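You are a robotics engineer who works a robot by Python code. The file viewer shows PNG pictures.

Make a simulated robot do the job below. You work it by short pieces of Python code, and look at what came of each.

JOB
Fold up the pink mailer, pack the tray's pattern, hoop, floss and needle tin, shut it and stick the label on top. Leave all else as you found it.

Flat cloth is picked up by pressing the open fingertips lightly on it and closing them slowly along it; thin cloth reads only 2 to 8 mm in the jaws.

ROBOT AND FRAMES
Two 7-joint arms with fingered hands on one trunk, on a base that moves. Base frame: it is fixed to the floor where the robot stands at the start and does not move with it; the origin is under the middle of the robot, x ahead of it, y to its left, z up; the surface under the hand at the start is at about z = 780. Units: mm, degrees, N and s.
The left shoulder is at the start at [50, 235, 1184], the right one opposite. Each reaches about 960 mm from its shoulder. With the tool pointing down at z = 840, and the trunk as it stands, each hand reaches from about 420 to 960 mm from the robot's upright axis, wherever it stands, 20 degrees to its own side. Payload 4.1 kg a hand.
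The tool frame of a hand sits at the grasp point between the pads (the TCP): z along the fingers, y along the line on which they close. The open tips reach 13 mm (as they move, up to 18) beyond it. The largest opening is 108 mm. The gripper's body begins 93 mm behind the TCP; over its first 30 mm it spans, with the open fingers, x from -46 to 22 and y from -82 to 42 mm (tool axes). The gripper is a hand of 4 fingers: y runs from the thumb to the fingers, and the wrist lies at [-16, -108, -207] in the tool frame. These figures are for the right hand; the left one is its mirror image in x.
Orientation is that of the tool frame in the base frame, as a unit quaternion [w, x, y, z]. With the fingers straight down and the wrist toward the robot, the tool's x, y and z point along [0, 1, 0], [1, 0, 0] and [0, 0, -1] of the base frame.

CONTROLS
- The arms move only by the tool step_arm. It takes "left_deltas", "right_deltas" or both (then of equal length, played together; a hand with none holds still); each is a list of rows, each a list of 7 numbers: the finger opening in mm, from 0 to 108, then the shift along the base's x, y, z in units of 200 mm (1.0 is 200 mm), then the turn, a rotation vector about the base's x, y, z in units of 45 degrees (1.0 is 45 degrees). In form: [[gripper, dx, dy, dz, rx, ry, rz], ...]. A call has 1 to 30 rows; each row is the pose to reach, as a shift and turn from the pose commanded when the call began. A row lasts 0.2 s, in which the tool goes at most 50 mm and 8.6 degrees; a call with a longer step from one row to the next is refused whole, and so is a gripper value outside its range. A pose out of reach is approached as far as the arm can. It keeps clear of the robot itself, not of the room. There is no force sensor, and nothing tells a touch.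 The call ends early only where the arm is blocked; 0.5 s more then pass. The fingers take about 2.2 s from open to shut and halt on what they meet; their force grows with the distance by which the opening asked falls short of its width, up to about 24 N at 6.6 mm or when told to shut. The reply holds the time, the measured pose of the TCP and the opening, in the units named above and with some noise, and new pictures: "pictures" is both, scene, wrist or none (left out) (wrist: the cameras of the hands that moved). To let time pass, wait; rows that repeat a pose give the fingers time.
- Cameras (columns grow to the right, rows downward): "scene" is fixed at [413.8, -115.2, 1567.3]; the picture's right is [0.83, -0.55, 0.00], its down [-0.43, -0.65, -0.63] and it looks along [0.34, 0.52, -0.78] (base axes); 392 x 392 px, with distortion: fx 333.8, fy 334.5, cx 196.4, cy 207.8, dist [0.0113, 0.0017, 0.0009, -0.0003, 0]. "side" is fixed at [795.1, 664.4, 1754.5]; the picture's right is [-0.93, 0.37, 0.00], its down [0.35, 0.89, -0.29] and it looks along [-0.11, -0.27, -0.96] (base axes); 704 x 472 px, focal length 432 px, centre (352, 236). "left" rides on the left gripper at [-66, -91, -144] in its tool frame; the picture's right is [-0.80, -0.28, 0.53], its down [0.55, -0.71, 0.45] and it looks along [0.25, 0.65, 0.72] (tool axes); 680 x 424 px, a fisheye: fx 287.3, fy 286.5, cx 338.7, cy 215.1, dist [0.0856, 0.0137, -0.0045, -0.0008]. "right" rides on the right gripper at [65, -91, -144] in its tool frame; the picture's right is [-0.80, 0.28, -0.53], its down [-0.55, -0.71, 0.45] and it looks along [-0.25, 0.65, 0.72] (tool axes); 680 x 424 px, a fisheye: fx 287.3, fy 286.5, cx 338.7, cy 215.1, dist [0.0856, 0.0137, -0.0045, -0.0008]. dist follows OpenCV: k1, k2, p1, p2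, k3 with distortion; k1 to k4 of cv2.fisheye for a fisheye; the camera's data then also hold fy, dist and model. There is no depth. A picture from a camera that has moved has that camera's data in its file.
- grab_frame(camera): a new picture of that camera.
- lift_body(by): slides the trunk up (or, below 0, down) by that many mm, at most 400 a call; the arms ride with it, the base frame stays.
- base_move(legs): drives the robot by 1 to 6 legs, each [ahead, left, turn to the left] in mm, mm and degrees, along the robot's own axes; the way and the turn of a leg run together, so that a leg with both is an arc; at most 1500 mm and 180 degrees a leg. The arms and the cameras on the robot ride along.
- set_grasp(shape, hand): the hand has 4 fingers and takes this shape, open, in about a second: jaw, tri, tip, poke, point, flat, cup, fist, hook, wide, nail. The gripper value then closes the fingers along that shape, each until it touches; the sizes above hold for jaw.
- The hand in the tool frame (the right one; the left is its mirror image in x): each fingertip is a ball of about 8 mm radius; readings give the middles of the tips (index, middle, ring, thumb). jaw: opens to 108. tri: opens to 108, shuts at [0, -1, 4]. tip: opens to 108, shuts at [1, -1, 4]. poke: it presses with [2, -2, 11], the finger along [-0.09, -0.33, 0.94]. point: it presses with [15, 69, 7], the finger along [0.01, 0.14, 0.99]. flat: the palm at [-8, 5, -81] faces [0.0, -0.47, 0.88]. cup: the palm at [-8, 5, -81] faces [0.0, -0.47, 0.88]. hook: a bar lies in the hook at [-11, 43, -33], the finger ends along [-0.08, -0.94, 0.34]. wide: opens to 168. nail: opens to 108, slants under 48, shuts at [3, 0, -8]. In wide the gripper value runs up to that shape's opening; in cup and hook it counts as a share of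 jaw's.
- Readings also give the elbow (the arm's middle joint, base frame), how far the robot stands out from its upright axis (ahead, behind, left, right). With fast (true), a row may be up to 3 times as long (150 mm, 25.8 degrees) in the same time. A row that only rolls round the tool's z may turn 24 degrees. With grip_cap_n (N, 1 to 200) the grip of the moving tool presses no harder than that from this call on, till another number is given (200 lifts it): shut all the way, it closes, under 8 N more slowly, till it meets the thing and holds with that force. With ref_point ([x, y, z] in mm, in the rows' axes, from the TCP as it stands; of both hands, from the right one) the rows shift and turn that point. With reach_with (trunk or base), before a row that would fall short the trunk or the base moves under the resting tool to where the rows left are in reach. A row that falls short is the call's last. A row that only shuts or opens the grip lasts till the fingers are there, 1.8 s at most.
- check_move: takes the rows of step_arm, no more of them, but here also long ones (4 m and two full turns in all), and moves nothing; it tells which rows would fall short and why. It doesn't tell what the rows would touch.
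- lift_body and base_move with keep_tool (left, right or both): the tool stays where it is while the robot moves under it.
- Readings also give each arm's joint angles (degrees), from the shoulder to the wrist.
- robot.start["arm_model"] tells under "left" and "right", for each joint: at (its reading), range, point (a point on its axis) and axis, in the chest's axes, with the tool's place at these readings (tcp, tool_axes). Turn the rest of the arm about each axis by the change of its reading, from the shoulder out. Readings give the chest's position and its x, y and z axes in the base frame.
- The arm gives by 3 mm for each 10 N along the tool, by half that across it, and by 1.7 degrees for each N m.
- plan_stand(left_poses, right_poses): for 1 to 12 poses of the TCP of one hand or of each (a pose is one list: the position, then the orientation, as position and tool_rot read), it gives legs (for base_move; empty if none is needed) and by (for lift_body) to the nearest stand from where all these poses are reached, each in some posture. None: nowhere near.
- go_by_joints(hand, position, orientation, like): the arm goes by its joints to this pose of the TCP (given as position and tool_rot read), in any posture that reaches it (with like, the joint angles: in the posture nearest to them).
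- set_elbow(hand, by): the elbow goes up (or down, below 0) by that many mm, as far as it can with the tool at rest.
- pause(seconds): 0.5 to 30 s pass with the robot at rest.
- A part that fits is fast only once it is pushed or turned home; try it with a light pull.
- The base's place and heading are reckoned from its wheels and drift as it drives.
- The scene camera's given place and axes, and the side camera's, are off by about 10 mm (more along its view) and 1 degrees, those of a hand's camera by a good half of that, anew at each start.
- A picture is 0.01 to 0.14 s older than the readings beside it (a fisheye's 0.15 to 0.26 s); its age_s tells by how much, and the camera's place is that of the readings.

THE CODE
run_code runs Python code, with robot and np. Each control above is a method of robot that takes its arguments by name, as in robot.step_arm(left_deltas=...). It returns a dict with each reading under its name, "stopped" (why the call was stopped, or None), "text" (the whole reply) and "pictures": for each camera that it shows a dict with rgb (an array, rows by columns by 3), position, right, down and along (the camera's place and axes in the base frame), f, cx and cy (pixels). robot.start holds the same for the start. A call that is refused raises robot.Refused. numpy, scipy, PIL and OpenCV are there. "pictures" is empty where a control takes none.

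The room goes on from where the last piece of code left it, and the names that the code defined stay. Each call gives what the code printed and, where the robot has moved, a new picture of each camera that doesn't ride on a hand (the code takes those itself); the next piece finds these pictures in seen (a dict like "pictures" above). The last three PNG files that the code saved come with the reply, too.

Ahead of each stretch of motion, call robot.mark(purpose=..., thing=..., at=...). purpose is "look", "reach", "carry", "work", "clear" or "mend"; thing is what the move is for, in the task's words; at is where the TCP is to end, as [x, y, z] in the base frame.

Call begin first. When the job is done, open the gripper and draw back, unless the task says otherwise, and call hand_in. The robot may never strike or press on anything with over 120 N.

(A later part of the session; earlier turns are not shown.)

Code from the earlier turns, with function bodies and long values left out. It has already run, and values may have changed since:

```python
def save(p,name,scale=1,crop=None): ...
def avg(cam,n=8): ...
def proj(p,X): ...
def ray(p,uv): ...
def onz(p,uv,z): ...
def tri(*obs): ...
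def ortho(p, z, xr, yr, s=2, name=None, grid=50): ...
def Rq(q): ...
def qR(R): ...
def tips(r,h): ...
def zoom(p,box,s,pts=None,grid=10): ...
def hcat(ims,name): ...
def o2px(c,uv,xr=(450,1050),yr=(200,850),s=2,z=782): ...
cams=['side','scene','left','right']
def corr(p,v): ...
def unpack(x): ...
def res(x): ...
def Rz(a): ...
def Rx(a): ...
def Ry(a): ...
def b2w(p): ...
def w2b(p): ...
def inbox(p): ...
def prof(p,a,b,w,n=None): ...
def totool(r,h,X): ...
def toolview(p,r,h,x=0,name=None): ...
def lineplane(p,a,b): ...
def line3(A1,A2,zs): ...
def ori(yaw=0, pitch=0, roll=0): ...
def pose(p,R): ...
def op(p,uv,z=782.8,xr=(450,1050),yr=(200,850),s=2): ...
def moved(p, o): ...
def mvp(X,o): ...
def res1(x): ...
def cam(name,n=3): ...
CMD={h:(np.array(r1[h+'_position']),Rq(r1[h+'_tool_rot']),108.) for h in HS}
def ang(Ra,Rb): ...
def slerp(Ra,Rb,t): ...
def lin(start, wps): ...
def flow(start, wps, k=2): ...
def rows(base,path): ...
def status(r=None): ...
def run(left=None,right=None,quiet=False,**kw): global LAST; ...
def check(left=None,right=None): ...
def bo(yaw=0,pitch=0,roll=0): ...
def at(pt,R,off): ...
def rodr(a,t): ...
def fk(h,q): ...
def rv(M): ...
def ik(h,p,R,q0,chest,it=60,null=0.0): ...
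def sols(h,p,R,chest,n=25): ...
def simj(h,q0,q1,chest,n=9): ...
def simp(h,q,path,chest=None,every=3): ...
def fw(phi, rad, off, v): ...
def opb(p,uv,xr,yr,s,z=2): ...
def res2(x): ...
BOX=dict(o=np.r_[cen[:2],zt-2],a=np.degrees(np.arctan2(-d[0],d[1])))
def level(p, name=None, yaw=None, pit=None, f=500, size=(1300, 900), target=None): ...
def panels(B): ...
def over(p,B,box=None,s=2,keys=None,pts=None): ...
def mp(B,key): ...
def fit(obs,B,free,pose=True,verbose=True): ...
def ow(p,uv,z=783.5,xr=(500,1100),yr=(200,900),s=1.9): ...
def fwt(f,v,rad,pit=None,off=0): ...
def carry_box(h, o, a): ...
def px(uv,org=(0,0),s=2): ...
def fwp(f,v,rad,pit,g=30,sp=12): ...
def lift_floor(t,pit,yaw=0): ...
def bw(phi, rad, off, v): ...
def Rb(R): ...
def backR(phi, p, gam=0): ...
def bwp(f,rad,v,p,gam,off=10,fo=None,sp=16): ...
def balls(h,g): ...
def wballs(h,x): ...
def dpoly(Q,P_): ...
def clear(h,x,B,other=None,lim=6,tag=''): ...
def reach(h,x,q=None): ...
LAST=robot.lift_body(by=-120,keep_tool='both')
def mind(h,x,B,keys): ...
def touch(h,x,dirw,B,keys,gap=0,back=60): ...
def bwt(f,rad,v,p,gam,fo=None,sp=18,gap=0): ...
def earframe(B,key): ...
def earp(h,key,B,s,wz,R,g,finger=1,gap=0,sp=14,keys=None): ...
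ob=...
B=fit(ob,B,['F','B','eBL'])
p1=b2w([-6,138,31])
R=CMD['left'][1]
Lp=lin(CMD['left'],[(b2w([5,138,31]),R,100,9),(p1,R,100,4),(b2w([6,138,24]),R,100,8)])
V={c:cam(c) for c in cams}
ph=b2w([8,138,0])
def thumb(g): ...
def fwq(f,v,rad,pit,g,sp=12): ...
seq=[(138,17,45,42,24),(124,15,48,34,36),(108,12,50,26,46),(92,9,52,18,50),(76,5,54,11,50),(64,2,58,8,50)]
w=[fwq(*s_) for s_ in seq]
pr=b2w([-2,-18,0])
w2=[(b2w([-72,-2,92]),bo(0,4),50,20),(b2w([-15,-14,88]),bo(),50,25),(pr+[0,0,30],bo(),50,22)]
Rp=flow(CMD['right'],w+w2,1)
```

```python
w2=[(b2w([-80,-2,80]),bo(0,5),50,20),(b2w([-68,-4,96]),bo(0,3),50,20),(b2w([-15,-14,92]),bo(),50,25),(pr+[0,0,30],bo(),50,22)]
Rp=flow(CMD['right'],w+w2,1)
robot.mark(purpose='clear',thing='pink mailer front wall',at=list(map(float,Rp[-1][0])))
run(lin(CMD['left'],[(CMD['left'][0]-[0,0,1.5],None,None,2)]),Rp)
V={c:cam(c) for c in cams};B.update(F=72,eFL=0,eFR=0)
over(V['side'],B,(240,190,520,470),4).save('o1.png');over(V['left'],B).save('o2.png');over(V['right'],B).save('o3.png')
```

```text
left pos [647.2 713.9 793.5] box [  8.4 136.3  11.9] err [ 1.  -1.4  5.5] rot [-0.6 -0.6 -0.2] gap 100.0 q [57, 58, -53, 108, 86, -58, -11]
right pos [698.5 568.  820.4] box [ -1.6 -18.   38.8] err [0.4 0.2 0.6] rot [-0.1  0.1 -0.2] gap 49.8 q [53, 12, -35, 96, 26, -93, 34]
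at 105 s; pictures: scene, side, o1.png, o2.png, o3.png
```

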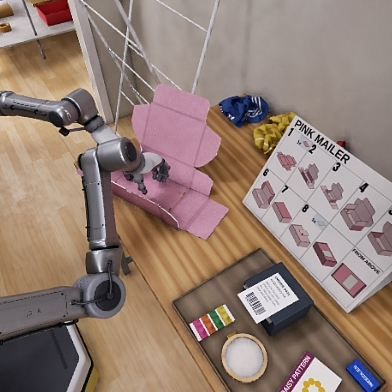

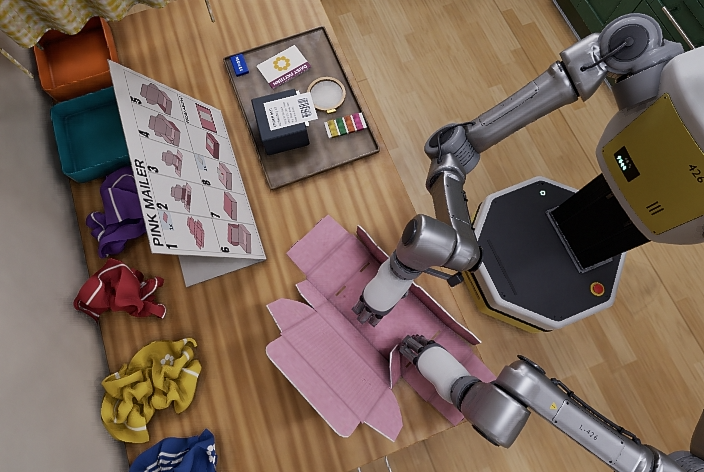

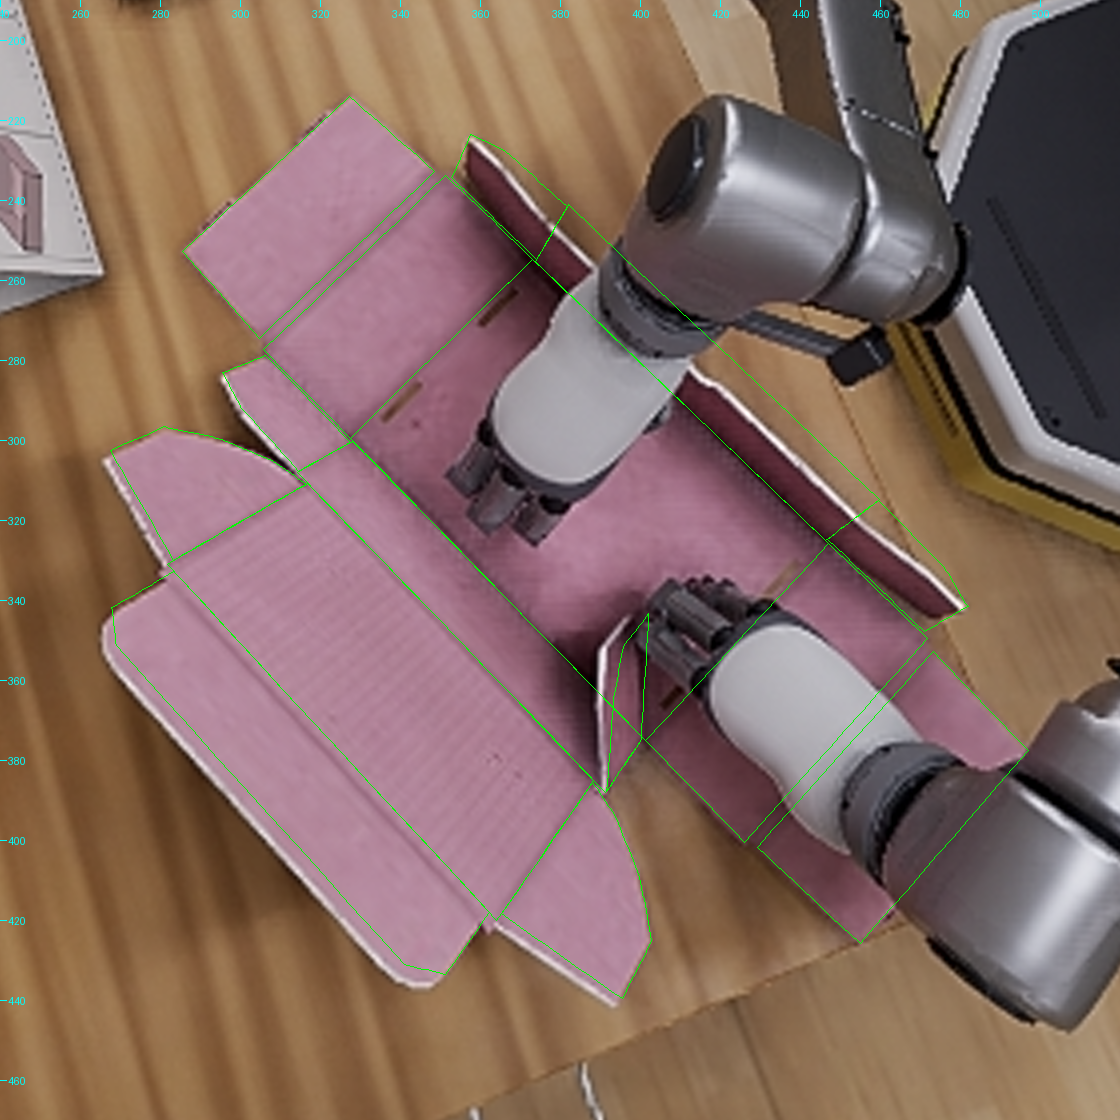

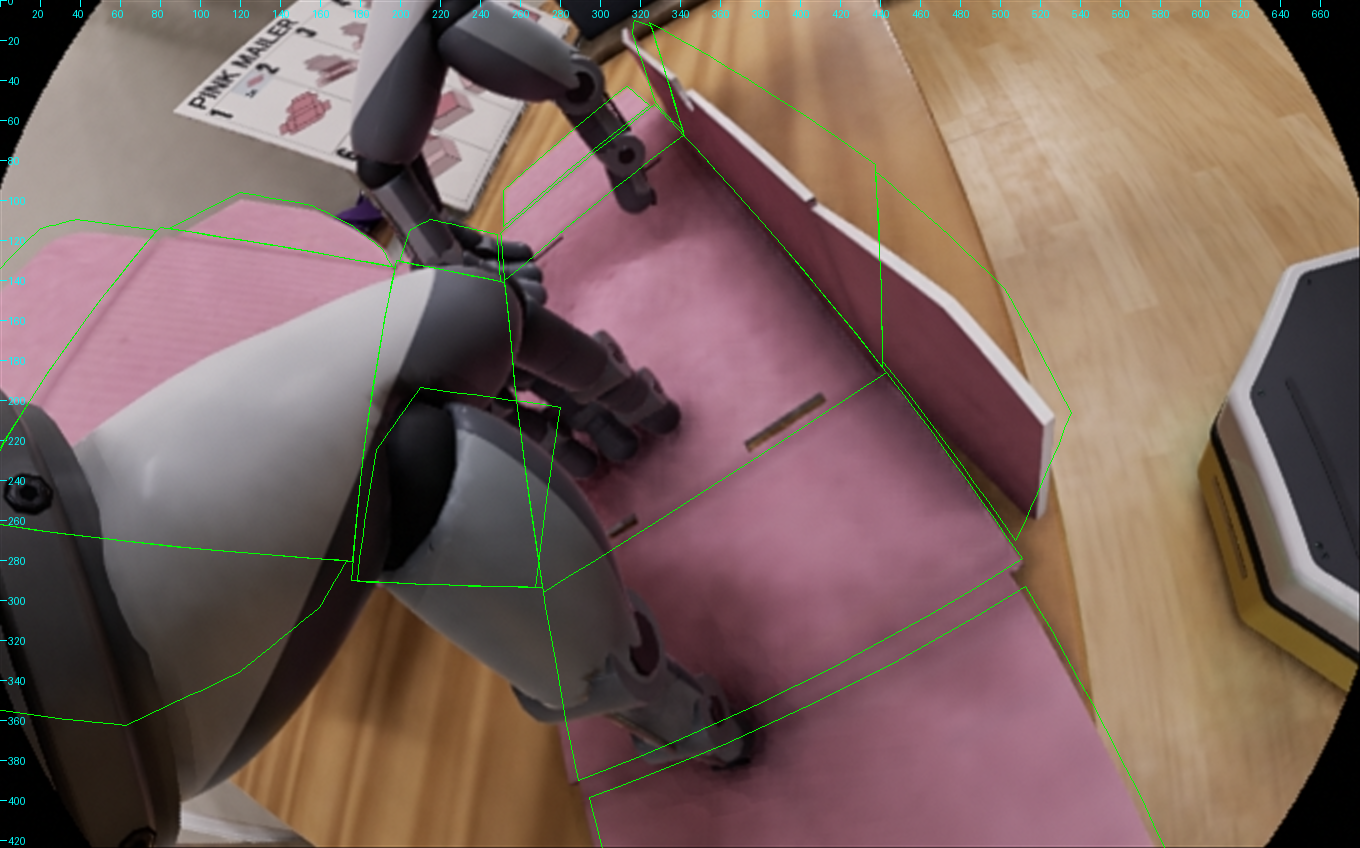

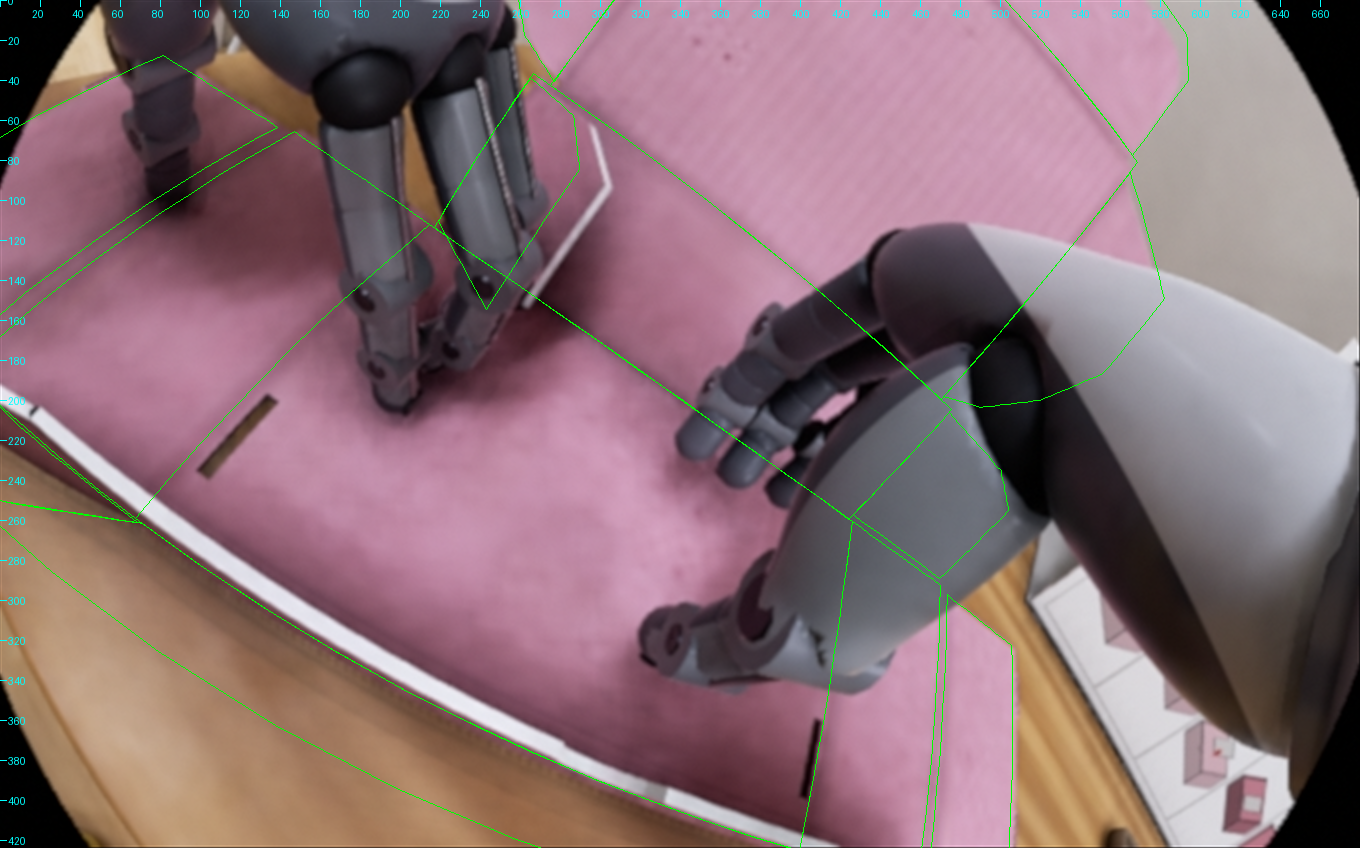

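```python
ob=[(V['side'],k,px(uv,(240,190),4)) for k,uv in {'sRB':(402,401),'sRF':(498,308),('iR',1):(351,98),('iR',2):(184,252),('dR',4):(105,462),('dL',4):(617,1005),('iL',2):(859,942),('eBL',1):(628,619),('eBL',4):(603,790),('eBR',2):(222,375),('eFR',2):(470,139),('eFL',2):(963,610)}.items()]
ob+=[(V['left'],k,px(uv)) for k,uv in {('F',2):(813,201),'sLF':(785,422),('eFL',2):(1049,420),('eFL',1):(1041,518)}.items()]
ob+=[(V['right'],k,px(uv)) for k,uv in {'sLF':(238,436),('eBL',1):(527,306),('eBL',2):(609,187),('F',2):(35,410),'sRF':(812,758)}.items()]
B=fit(ob,B,['F','B','eBL','eFL','eFR'])
print(b2w([-68,263,0]))
pr=b2w([-2,-18,0]);pr[2]=789.3
Rp=lin(CMD['right'],[(pr+[0,0,9],bo(),50,11),(pr,None,None,4.5)])
seq=[(-8,85,58,36,6),(15,89,56,34,0),(42,91,54,32,0),(70,91,52,32,0),(97,87,52,32,0),(120,83,52,32,0),(140,80,52,32,0)]
ew=[]
for eps,f,s_,wz,gp in seq:
    Bx=dict(B,F=f,eFL=eps,eBL=70,B=64);x=earp('left','eFL',Bx,s_,wz,bo(-90,0),100,2 if eps<50 else(1 if eps<100 else 0),gp);ew.append(x)
    clear('left',x,Bx,Rp[-1],tag=str(eps)+str(w2b(x[0]))+reach('left',x),lim=8)
tr=flow(CMD['left'],[(b2w([4,140,26]),None,100,8),(b2w([-2,175,36]),None,100,18),(b2w([-20,240,40]),None,100,25),(b2w([-70,268,42]),None,100,25),(b2w([-128,262,42]),None,100,25),ew[0][:3]+(14,)],1)
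for x in tr: clear('left',x,dict(B,eBL=70,B=64),tag=str(w2b(x[0])),lim=8)
check(tr+lin(tr[-1],ew[1:]),Rp)
```

```text
{'o': array([692.9, 585.2, 781.6]), 'a': np.float64(23.073788782604865)} {'F': 86.3, 'B': 58.4, 'eFL': -7.5, 'eFR': -8.8, 'eBL': 137.8} 
res [-0.8  0.5 -0.2 -0.9 -0.8 -0.8 -1.  -0.1 -0.5 -1.9 -1.2  0.4  0.8  1.  -1.  -3.4  0.8  1.9 -0.6 -0.2 -0.7 -1.1  0.1  0.6 -0.6 -1.5  1.  -1.1  0.4 -0.4  0.5
  0.9 -1.6 -1.  -2.8  3.4  0.3 -0.9 -0.7 -1.1 -1.2 -1.5]
[527.3 800.5 781.6]
-8[-131.3  225.7   36. ]d=376 e=0.000 q=[44, 75, -46, 139, 80, -55, 4] eFL:r1 6
15[-98.7 227.7  34. ]d=407 e=0.001 q=[46, 75, -47, 133, 84, -55, -1] eFL:r1 0
42[-73.1 218.   32. ]d=433 e=0.000 q=[48, 73, -48, 128, 86, -55, -4] eFL:r2 0
70[-40.4 204.8  36. ]d=467 e=0.000 q=[52, 70, -49, 121, 89, -57, -8] eFL:r2 0
97[-32.  179.1  36. ]d=481 e=0.000 q=[54, 66, -51, 119, 87, -58, -7] eFL:m2 0
120[-18.7 151.7  36. ]d=501 e=0.000 q=[57, 62, -53, 114, 86, -58, -7] eFL:itip 0
140[-29.3 135.9  36. ]d=496 e=0.000 q=[58, 60, -54, 115, 84, -58, -4] eFL:itip 0
[  6.7 138.7  12.9] floor:itip -1; oL:ttip 4; iL:ttip 0; TABLE:itip 1
[  5.3 139.3  19.5] floor:itip 5; iL:ttip 7; TABLE:itip 8
[  3.8 142.8  25.2] 
[  2.  151.7  29.3] 
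[  0.  163.3  32.7] 
[ -3.  177.5  35.5] eBL:rtip 5
[ -8.  196.7  37.3] eBL:r2 -8
[-14.  218.3  38.7] 
[-22.7 236.9  39.8] 
[-36.7 249.3  40.7] 
[-53.3 258.7  41.3] 
[-70.7 265.2  41.8] 
[-89.3 266.   42. ] 
[-108.7  264.    42. ] 
[-123.4  259.5   41.5] 
[-129.1  249.9   40. ] eFL:r2 7
[-130.2  237.8   38. ] eFL:r2 6
[-131.3  225.7   36. ] eFL:r1 8
33 rows: every row is in reach
left fingertips at the last pose, as now bent (base frame): [[627.0, 643.0, 812.0], [643.0, 651.0, 813.0], [660.0, 656.0, 816.0], [597.0, 752.0, 814.0]]
right fingertips at the last pose, as now bent (base frame): [[724.0, 589.0, 786.0], [732.0, 572.0, 786.0], [739.0, 555.0, 790.0], [669.0, 552.0, 787.0]]
at 105 s; pictures: scene, side
```

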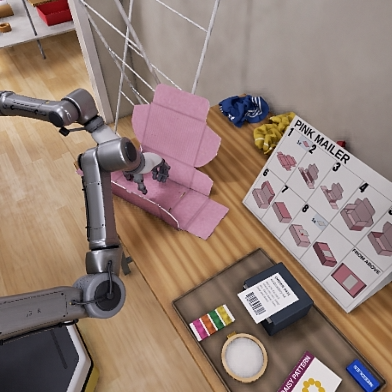

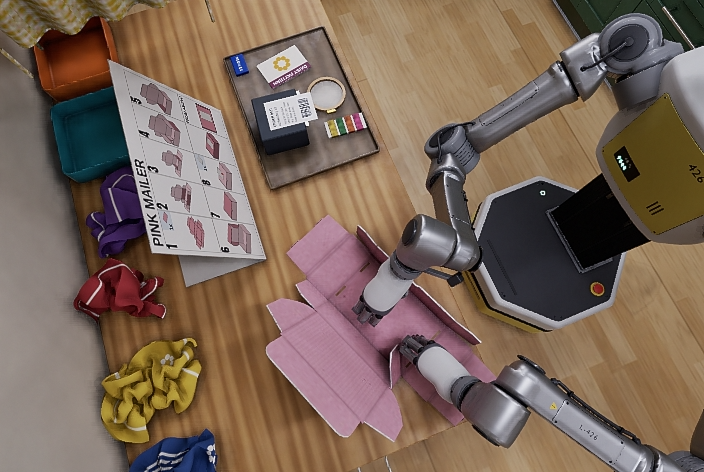

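```python
import inspect
status()
print(BOX,B)
ps=cam('side'); pc=cam('scene')
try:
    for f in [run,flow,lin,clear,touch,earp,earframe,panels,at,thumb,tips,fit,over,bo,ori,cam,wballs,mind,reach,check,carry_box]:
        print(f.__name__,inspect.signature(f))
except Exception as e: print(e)
save(ps,'side',1.5); save(pc,'scene',2.5)
print(len(tr),len(ew),len(Rp))
for x in tr[::3]+ew[::3]: print(np.round(w2b(x[0]),1),x[2])
```

```text
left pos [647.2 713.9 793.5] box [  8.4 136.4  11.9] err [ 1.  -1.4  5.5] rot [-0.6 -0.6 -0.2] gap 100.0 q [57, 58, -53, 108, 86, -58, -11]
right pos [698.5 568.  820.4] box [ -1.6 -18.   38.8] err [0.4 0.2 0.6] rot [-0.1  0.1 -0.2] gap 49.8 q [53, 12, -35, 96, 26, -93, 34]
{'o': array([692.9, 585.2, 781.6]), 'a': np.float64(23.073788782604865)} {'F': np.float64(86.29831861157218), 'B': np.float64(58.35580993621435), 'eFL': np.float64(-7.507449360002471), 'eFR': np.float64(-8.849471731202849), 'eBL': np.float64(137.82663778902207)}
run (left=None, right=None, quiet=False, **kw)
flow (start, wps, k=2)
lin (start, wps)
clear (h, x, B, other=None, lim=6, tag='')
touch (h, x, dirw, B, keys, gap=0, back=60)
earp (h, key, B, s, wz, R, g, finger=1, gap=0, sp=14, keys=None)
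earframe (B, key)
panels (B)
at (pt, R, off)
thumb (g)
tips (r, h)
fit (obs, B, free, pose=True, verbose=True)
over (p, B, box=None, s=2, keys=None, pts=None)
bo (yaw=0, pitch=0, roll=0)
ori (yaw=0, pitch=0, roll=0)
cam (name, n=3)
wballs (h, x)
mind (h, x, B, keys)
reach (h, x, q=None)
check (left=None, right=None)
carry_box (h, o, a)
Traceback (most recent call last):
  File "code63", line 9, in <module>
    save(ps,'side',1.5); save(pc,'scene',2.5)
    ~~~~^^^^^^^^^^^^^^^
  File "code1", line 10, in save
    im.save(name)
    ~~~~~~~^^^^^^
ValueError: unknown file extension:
at 105 s; pictures: none, as the robot has not moved
```

```python
save(ps,'side.png',1.5); save(pc,'scene.png',2.5)
print(len(tr),len(ew),len(Rp))
for x in tr[::2]+ew: print(np.round(w2b(x[0]),1),x[2], np.round(x[1][:,2],2))
print([ (np.round(w2b(x[0]),1),x[2]) for x in Rp])
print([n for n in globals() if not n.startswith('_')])
```

```text
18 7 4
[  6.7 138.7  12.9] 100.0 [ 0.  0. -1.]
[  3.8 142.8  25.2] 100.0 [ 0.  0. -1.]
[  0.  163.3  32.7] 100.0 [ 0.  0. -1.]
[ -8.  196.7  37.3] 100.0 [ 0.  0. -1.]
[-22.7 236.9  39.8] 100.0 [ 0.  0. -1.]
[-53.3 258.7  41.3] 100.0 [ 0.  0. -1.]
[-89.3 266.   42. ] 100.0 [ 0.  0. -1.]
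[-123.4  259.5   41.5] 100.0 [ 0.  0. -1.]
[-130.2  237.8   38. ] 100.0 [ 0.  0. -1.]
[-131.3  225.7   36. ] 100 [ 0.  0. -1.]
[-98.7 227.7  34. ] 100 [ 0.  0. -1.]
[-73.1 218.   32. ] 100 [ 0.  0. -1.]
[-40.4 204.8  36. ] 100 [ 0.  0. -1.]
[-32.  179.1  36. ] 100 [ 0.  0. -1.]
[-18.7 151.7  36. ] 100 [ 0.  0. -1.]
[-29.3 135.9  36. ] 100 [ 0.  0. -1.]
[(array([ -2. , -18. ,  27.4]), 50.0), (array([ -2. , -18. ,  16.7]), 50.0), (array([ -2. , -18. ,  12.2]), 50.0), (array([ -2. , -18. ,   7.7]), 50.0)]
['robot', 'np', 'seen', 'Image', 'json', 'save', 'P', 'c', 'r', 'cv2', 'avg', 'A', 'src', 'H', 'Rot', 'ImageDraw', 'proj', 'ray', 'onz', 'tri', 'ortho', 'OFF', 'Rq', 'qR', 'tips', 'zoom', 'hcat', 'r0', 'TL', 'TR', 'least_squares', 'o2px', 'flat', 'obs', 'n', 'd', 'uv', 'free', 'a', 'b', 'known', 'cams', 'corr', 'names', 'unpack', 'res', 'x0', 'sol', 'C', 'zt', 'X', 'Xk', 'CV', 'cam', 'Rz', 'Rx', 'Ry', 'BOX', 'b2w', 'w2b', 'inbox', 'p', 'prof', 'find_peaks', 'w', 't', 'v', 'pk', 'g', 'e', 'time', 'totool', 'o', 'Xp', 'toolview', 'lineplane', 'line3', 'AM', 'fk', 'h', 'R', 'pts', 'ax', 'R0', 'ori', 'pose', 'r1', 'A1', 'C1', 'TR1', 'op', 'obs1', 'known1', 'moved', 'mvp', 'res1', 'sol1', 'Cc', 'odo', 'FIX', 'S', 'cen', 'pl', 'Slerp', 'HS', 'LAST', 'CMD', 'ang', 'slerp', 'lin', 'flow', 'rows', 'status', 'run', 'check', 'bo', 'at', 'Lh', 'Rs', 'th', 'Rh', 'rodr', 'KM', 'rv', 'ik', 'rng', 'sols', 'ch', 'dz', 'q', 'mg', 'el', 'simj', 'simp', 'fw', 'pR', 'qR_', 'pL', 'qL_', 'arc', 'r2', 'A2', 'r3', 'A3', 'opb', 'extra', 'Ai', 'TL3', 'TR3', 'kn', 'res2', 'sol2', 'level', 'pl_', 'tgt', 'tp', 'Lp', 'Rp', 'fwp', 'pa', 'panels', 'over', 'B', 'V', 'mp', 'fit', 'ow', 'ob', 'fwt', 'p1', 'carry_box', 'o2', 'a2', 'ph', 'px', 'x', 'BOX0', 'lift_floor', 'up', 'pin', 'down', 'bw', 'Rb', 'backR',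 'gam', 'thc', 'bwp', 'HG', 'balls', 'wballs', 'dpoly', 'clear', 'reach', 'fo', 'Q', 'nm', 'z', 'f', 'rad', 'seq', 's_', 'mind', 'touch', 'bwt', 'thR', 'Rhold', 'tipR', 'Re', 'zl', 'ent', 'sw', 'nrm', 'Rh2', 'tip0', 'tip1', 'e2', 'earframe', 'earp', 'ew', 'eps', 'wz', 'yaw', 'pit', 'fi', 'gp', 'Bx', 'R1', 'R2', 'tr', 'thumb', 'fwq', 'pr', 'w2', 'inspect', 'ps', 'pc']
at 105 s; pictures: side.png, scene.png
```

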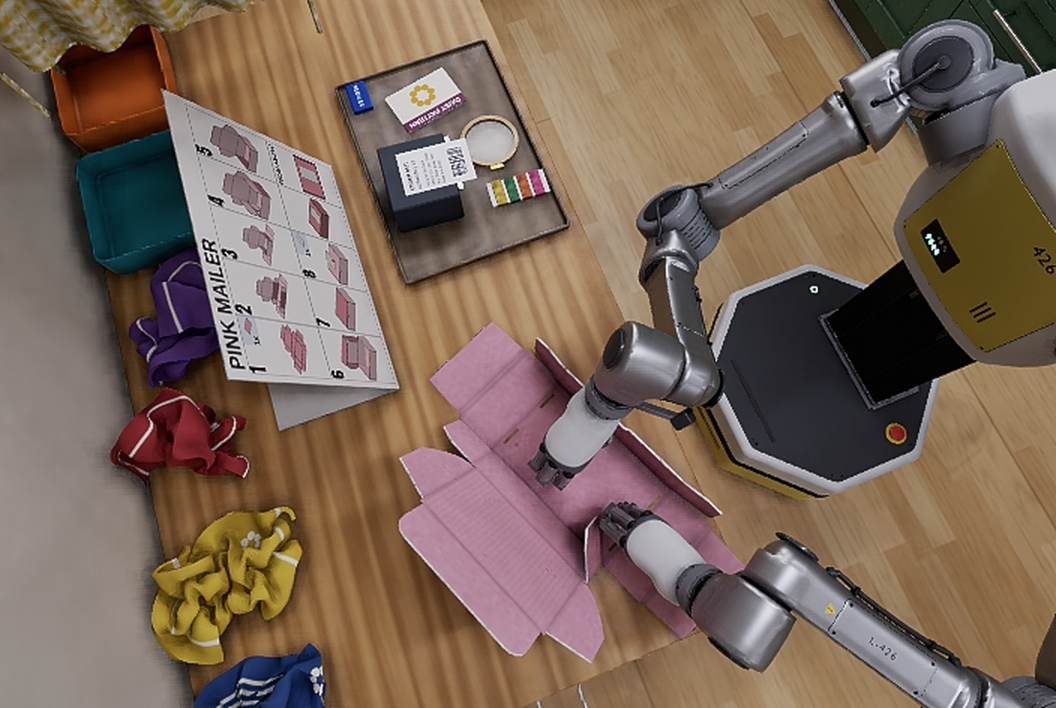

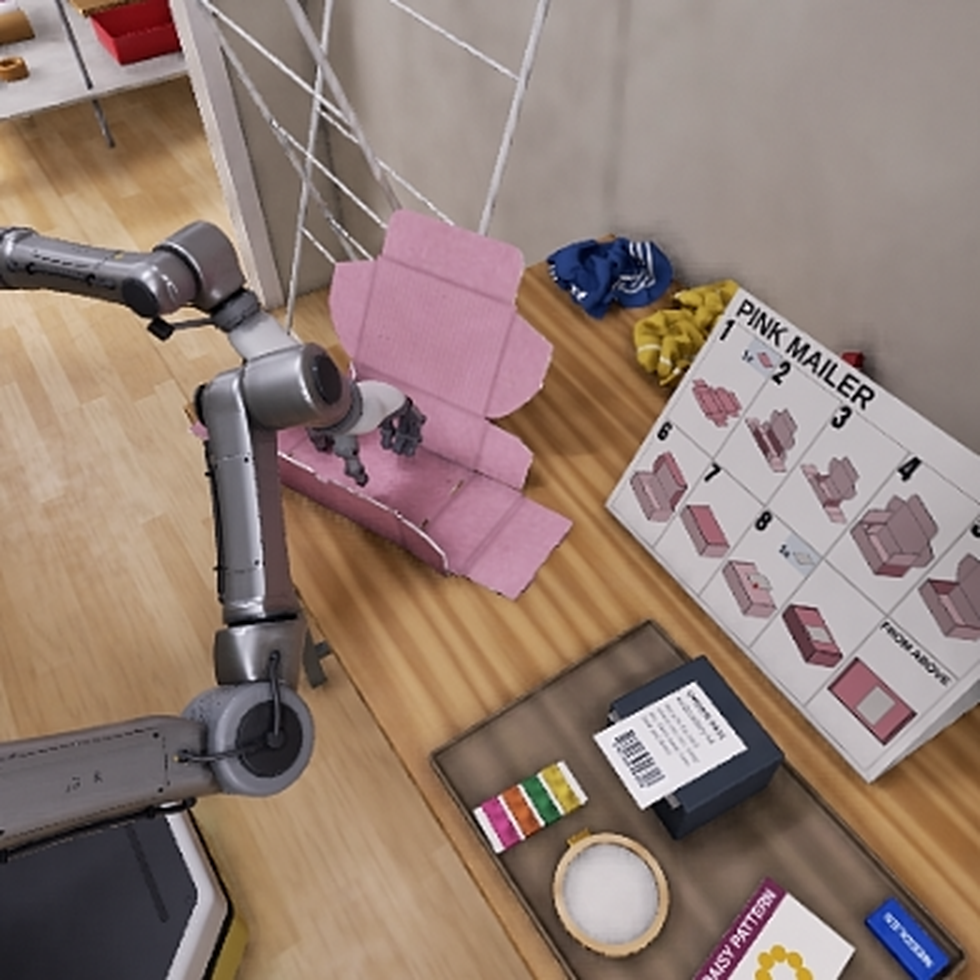

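```python
Lp=[CMD['left']]*1+tr+flow(tr[-1],ew[1:],1)
print(len(Lp))
robot.mark(purpose='work',thing='pink mailer: front left ear',at=[float(v) for v in ew[-1][0]])
r=run(Lp,Rp)
ps=cam('side'); pc=cam('scene'); pl_=cam('left'); prr=cam('right')
Bx=dict(B,B=65,eBL=70,eFL=138)
hcat([over(ps,Bx,(240,190,520,470),3),over(pc,Bx,(50,50,250,250),4)],'a.png') if False else None
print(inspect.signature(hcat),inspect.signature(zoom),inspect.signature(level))
save(pl_,'l.png',1.5); save(prr,'r.png',1.5)
over(ps,Bx,(240,190,520,470),4).save('a.png')
```

```text
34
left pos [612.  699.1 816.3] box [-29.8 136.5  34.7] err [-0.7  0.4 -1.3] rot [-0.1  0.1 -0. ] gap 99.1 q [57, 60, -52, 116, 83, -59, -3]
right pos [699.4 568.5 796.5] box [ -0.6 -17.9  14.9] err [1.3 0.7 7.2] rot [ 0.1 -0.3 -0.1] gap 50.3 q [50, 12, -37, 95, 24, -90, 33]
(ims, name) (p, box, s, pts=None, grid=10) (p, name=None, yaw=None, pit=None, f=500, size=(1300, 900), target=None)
at 113 s; pictures: scene, side, l.png, r.png, a.png
```

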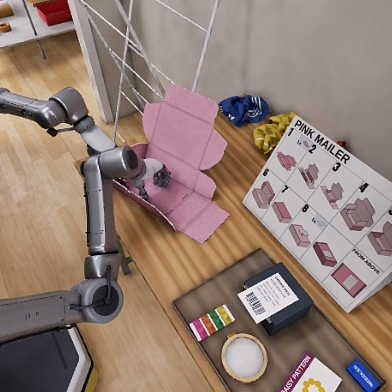

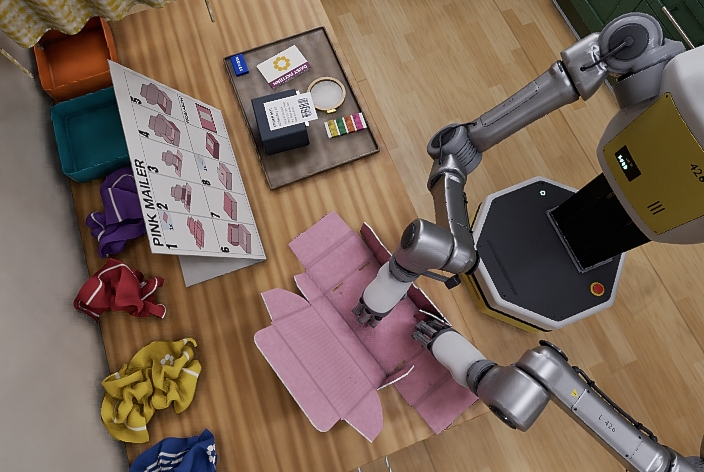

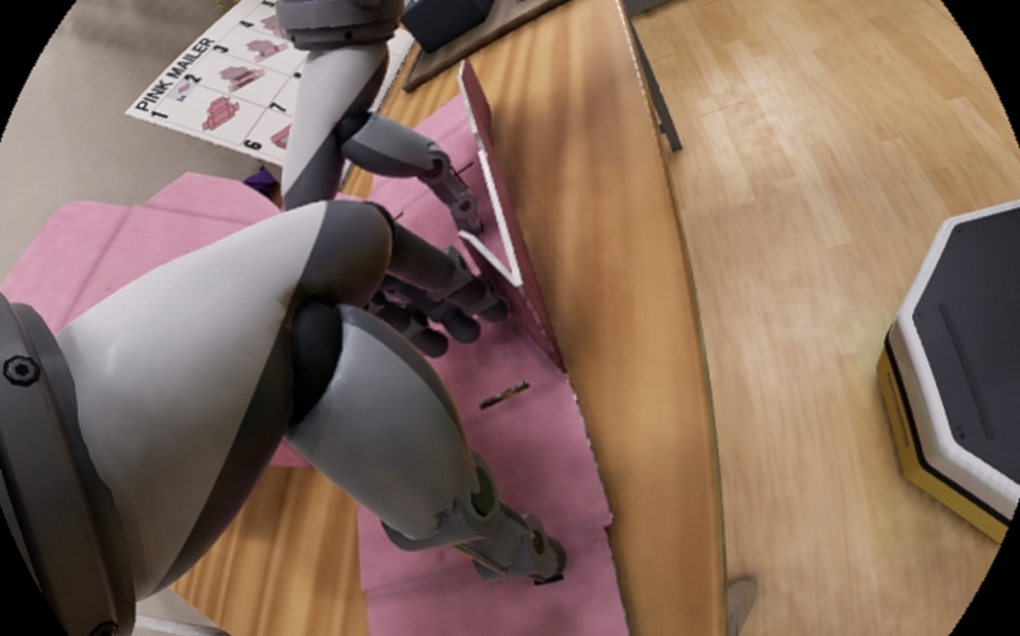

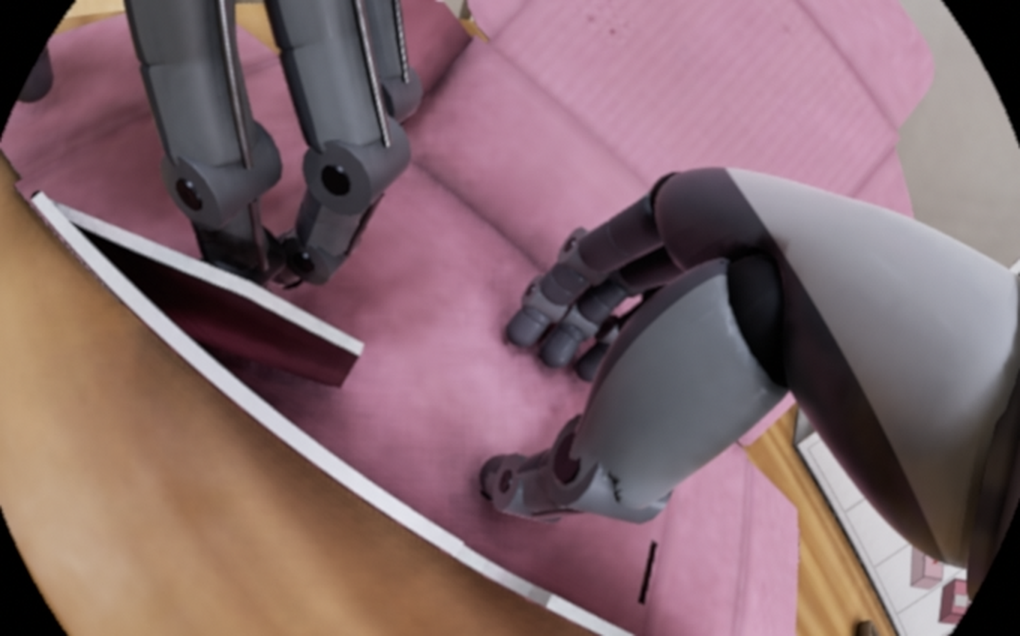

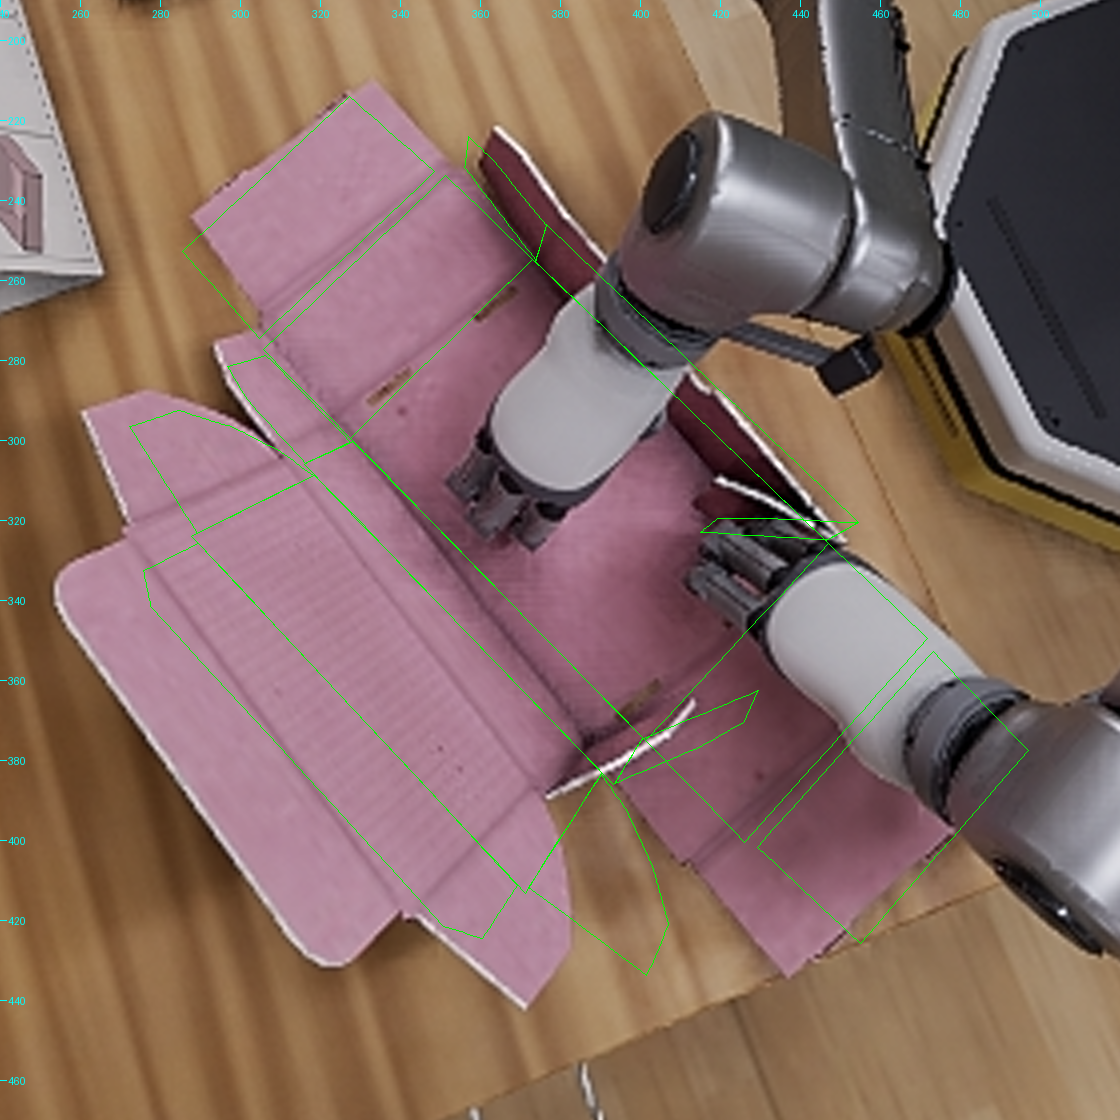

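```python
Pn=panels(dict(F=0,B=0))
for k,v in Pn.items(): print(k,[tuple(np.round(w2b(x)[:2]).astype(int).tolist()) for x in v])
print(V if isinstance(V,dict) else type(V))
```

```text
floor [(-980, -344), (-844, -402), (-754, -190), (-890, -132)]
F [(-979, -341), (-1044, -314), (-956, -106), (-891, -134)]
B [(-843, -399), (-778, -427), (-689, -220), (-755, -192)]
lid [(-774, -420), (-642, -476), (-560, -284), (-692, -227)]
tuck [(-640, -472), (-593, -492), (-574, -484), (-507, -328), (-515, -308), (-562, -288)]
eFL [(-894, -133), (-866, -68), (-913, -48), (-933, -65), (-954, -107)]
eBL [(-752, -193), (-724, -129), (-677, -149), (-675, -174), (-691, -219)]
dL [(-691, -228), (-676, -213), (-645, -200), (-608, -195), (-562, -215), (-566, -282)]
oL [(-890, -132), (-862, -66), (-725, -124), (-754, -190)]
iL [(-856, -61), (-826, 2), (-701, -51), (-726, -117)]
eFR [(-982, -340), (-1009, -405), (-1056, -385), (-1058, -359), (-1043, -314)]
eBR [(-840, -401), (-868, -465), (-821, -485), (-801, -469), (-779, -427)]
dR [(-773, -421), (-773, -442), (-761, -473), (-739, -503), (-693, -522), (-647, -474)]
oR [(-980, -344), (-1008, -410), (-872, -468), (-844, -402)]
iR [(-1008, -417), (-1032, -482), (-907, -535), (-877, -473)]
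(uv, org=(0, 0), s=2)
{'side': {'position': array([ 796.3,  663.1, 1761.1]), 'right': array([-0.9,  0.4, -0. ]), 'down': array([ 0.4,  0.9, -0.3]), 'along': array([-0.1, -0.3, -1. ]), 'f': 431.5, 'cx': 352.0, 'cy': 236.0, 'age_s': 0.08, 'rgb': array([[[113,  91,  30],
        [116,  98,  45],
        [117, 102,  62],
        ...,
        [ 32,  45,  34],
        [ 32,  47,  35],
        [ 33,  47,  36]],

       [[113,  88,  27],
        [119,  98,  50],
        [127, 111,  78],
        ...,
        [ 33,  45,  34],
        [ 31,  44,  33],
        [ 32,  45,  34]],

       [[117,  90,  35],
        [123, 101,  60],
        [129, 113,  88],
        ...,
        [ 36,  47,  37],
        [ 32,  44,  33],
        [ 31,  44,  32]],

       ...,

       [[150, 142, 136],
        [151, 142, 137],
        [150, 142, 136],
        ...,
        [ 73,  72,  81],
        [104, 102, 111],
        [103, 102, 109]],

       [[151, 143, 137],
        [151, 143, 137],
        [150, 142, 137],
        ...,
        [ 99,  97, 106],
        [ 96,  95, 104],
        [ 97,  96, 104]],

       [[150, 142, 137],
        [150, 142, 137],
        [149, 141, 136],
        ...,
        [ 95,  92, 102],
        [ 96,  95, 104],
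        [ 95,  94, 102]]], shape=(472, 704, 3), dtype=uint8)}, 'scene': {'position': array([ 425.4, -119.4, 1575.7]), 'right': array([ 0.8, -0.6, -0. ]), 'down': array([-0.4, -0.6, -0.6]), 'along': array([ 0.3,  0.5, -0.8]), 'f': 333.8, 'cx': 196.4, 'cy': 207.8, 'fy': 334.5, 'dist': array([ 0.,  0.,  0., -0.,  0.]), 'model': 'radial', 'age_s': 0.056, 'rgb': array([[[158, 129, 148],
        [153, 129, 145],
        [196, 178, 190],
        ...,
        [151, 141, 136],
        [152, 141, 137],
        [153, 142, 138]],

       [[241, 225, 236],
        [234, 220, 230],
        [226, 214, 223],
        ...,
        [152, 142, 137],
        [153, 142, 137],
        [152, 142, 138]],

       [[227, 218, 224],
        [220, 212, 218],
        [213, 205, 211],
        ...,
        [151, 141, 136],
        [152, 141, 137],
        [152, 141, 138]],

       ...,

       [[ 30,  28,  34],
        [ 30,  29,  34],
        [ 30,  29,  35],
        ...,
        [135,  93,  57],
        [143,  99,  62],
        [148, 104,  65]],

       [[ 30,  29,  34],
        [ 30,  29,  34],
        [ 30,  29,  34],
        ...,
        [139,  96,  59],
        [144, 100,  62],
        [148, 103,  63]],

       [[ 31,  30,  35],
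        [ 30,  29,  34],
        [ 30,  29,  34],
        ...,
        [144, 101,  64],
        [151, 106,  67],
        [155, 110,  69]]], shape=(392, 392, 3), dtype=uint8)}, 'left': {'position': array([552.6, 770.6, 934.9]), 'right': array([-0.8, -0.1, -0.5]), 'down': array([ 0.2,  0.9, -0.5]), 'along': array([ 0.5, -0.5, -0.7]), 'f': 287.3, 'cx': 338.7, 'cy': 215.1, 'fy': 286.5, 'dist': array([ 0.1,  0. , -0. , -0. ]), 'model': 'fisheye', 'age_s': 0.204, 'rgb': array([[[0, 0, 0],
        [0, 0, 0],
        [0, 0, 0],
        ...,
        [0, 1, 0],
        [1, 1, 0],
        [0, 0, 0]],

       [[0, 0, 1],
        [0, 0, 0],
        [0, 0, 0],
        ...,
        [0, 0, 0],
        [0, 0, 0],
        [0, 0, 0]],

       [[0, 0, 0],
        [0, 0, 0],
        [0, 1, 1],
        ...,
        [0, 0, 0],
        [0, 0, 1],
        [0, 1, 0]],

       ...,

       [[0, 1, 0],
        [0, 0, 0],
        [0, 1, 1],
        ...,
        [0, 0, 1],
        [0, 0, 0],
        [0, 0, 0]],

       [[0, 1, 0],
        [0, 1, 0],
        [0, 0, 0],
        ...,
        [0, 0, 0],
        [0, 0, 0],
        [0, 0, 1]],

       [[0, 0, 0],
        [0, 1, 0],
        [0, 0, 1],
        ...,
        [0, 0, 0],
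        [0, 1, 1],
        [0, 0, 1]]], shape=(424, 680, 3), dtype=uint8)}, 'right': {'position': array([589.4, 590.8, 950.6]), 'right': array([ 0.6, -0.6,  0.5]), 'down': array([-0.4, -0.8, -0.4]), 'along': array([ 0.7,  0. , -0.7]), 'f': 287.3, 'cx': 338.7, 'cy': 215.1, 'fy': 286.5, 'dist': array([ 0.1,  0. , -0. , -0. ]), 'model': 'fisheye', 'age_s': 0.207, 'rgb': array([[[0, 0, 0],
        [0, 0, 0],
        [1, 1, 1],
        ...,
        [1, 0, 0],
        [0, 0, 0],
        [0, 1, 1]],

       [[0, 0, 0],
        [0, 0, 0],
        [1, 0, 1],
        ...,
        [1, 0, 0],
        [0, 0, 0],
        [1, 0, 2]],

       [[0, 1, 0],
        [0, 0, 0],
        [0, 0, 0],
        ...,
        [0, 0, 0],
        [0, 0, 0],
        [0, 0, 0]],

       ...,

       [[0, 0, 0],
        [0, 0, 0],
        [0, 0, 0],
        ...,
        [0, 1, 1],
        [0, 0, 1],
        [1, 1, 1]],

       [[0, 0, 0],
        [0, 0, 0],
        [0, 0, 0],
        ...,
        [0, 0, 0],
        [0, 0, 0],
        [0, 1, 0]],

       [[0, 0, 1],
        [0, 0, 0],
        [1, 1, 0],
        ...,
        [0, 1, 0],
        [1, 1, 1],
        [0, 1, 0]]], shape=(424, 680, 3), dtype=uint8)}}
at 113 s; pictures: none, as the robot has not moved
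```

```python
o_=(240,190);S4=lambda uv:px(uv,o_,4)
obs=[(ps,('iR',1),S4((373,82))),(ps,('iR',2),S4((192,215))),(ps,('iL',2),S4((788,977))),(ps,'sRF',S4((495,303))),(ps,'sRB',S4((389,384))),(ps,'sLB',S4((637,701))),
(ps,('F',2),S4((845,541))),(ps,('eFR',2),S4((497,128))),(ps,('eFL',2),S4((715,480))),(ps,('eBL',2),S4((694,703))),(ps,('B',2),S4((548,795))),(ps,('dR',4),S4((83,411))),(ps,('dL',4),S4((527,1008)))]
B=fit(obs,dict(B,B=55,eBL=70,eFL=150),['F','B','eFL','eFR','eBL','lid'])
over(ps,B,(240,190,520,470),4).save('a.png'); over(pc,B,(50,50,250,250),5).save('b.png')
over(pl_,B,None,2).save('l.png')
print(b2w([-68,263,0]),b2w([68,263,0]))
```

```text
{'o': array([705.6, 583.1, 781.6]), 'a': np.float64(16.876487795637612)} {'F': 77.2, 'B': 66.3, 'eFL': 158.6, 'eFR': -9.2, 'eBL': 84.8, 'lid': -13.3} 
res [-0.3 -1.3 -1.   0.7 -0.1  0.3  0.7  0.1  0.1  2.   0.7 -0.4  0.2  1.1 -0.7 -2.2  0.9  0.4 -8.9  1.7  5.3 -3.6  0.2 -0.3 -0.6 -0.2]
[564.2 815.  781.6] [694.3 854.5 781.6]
at 113 s; pictures: a.png, b.png, l.png
```

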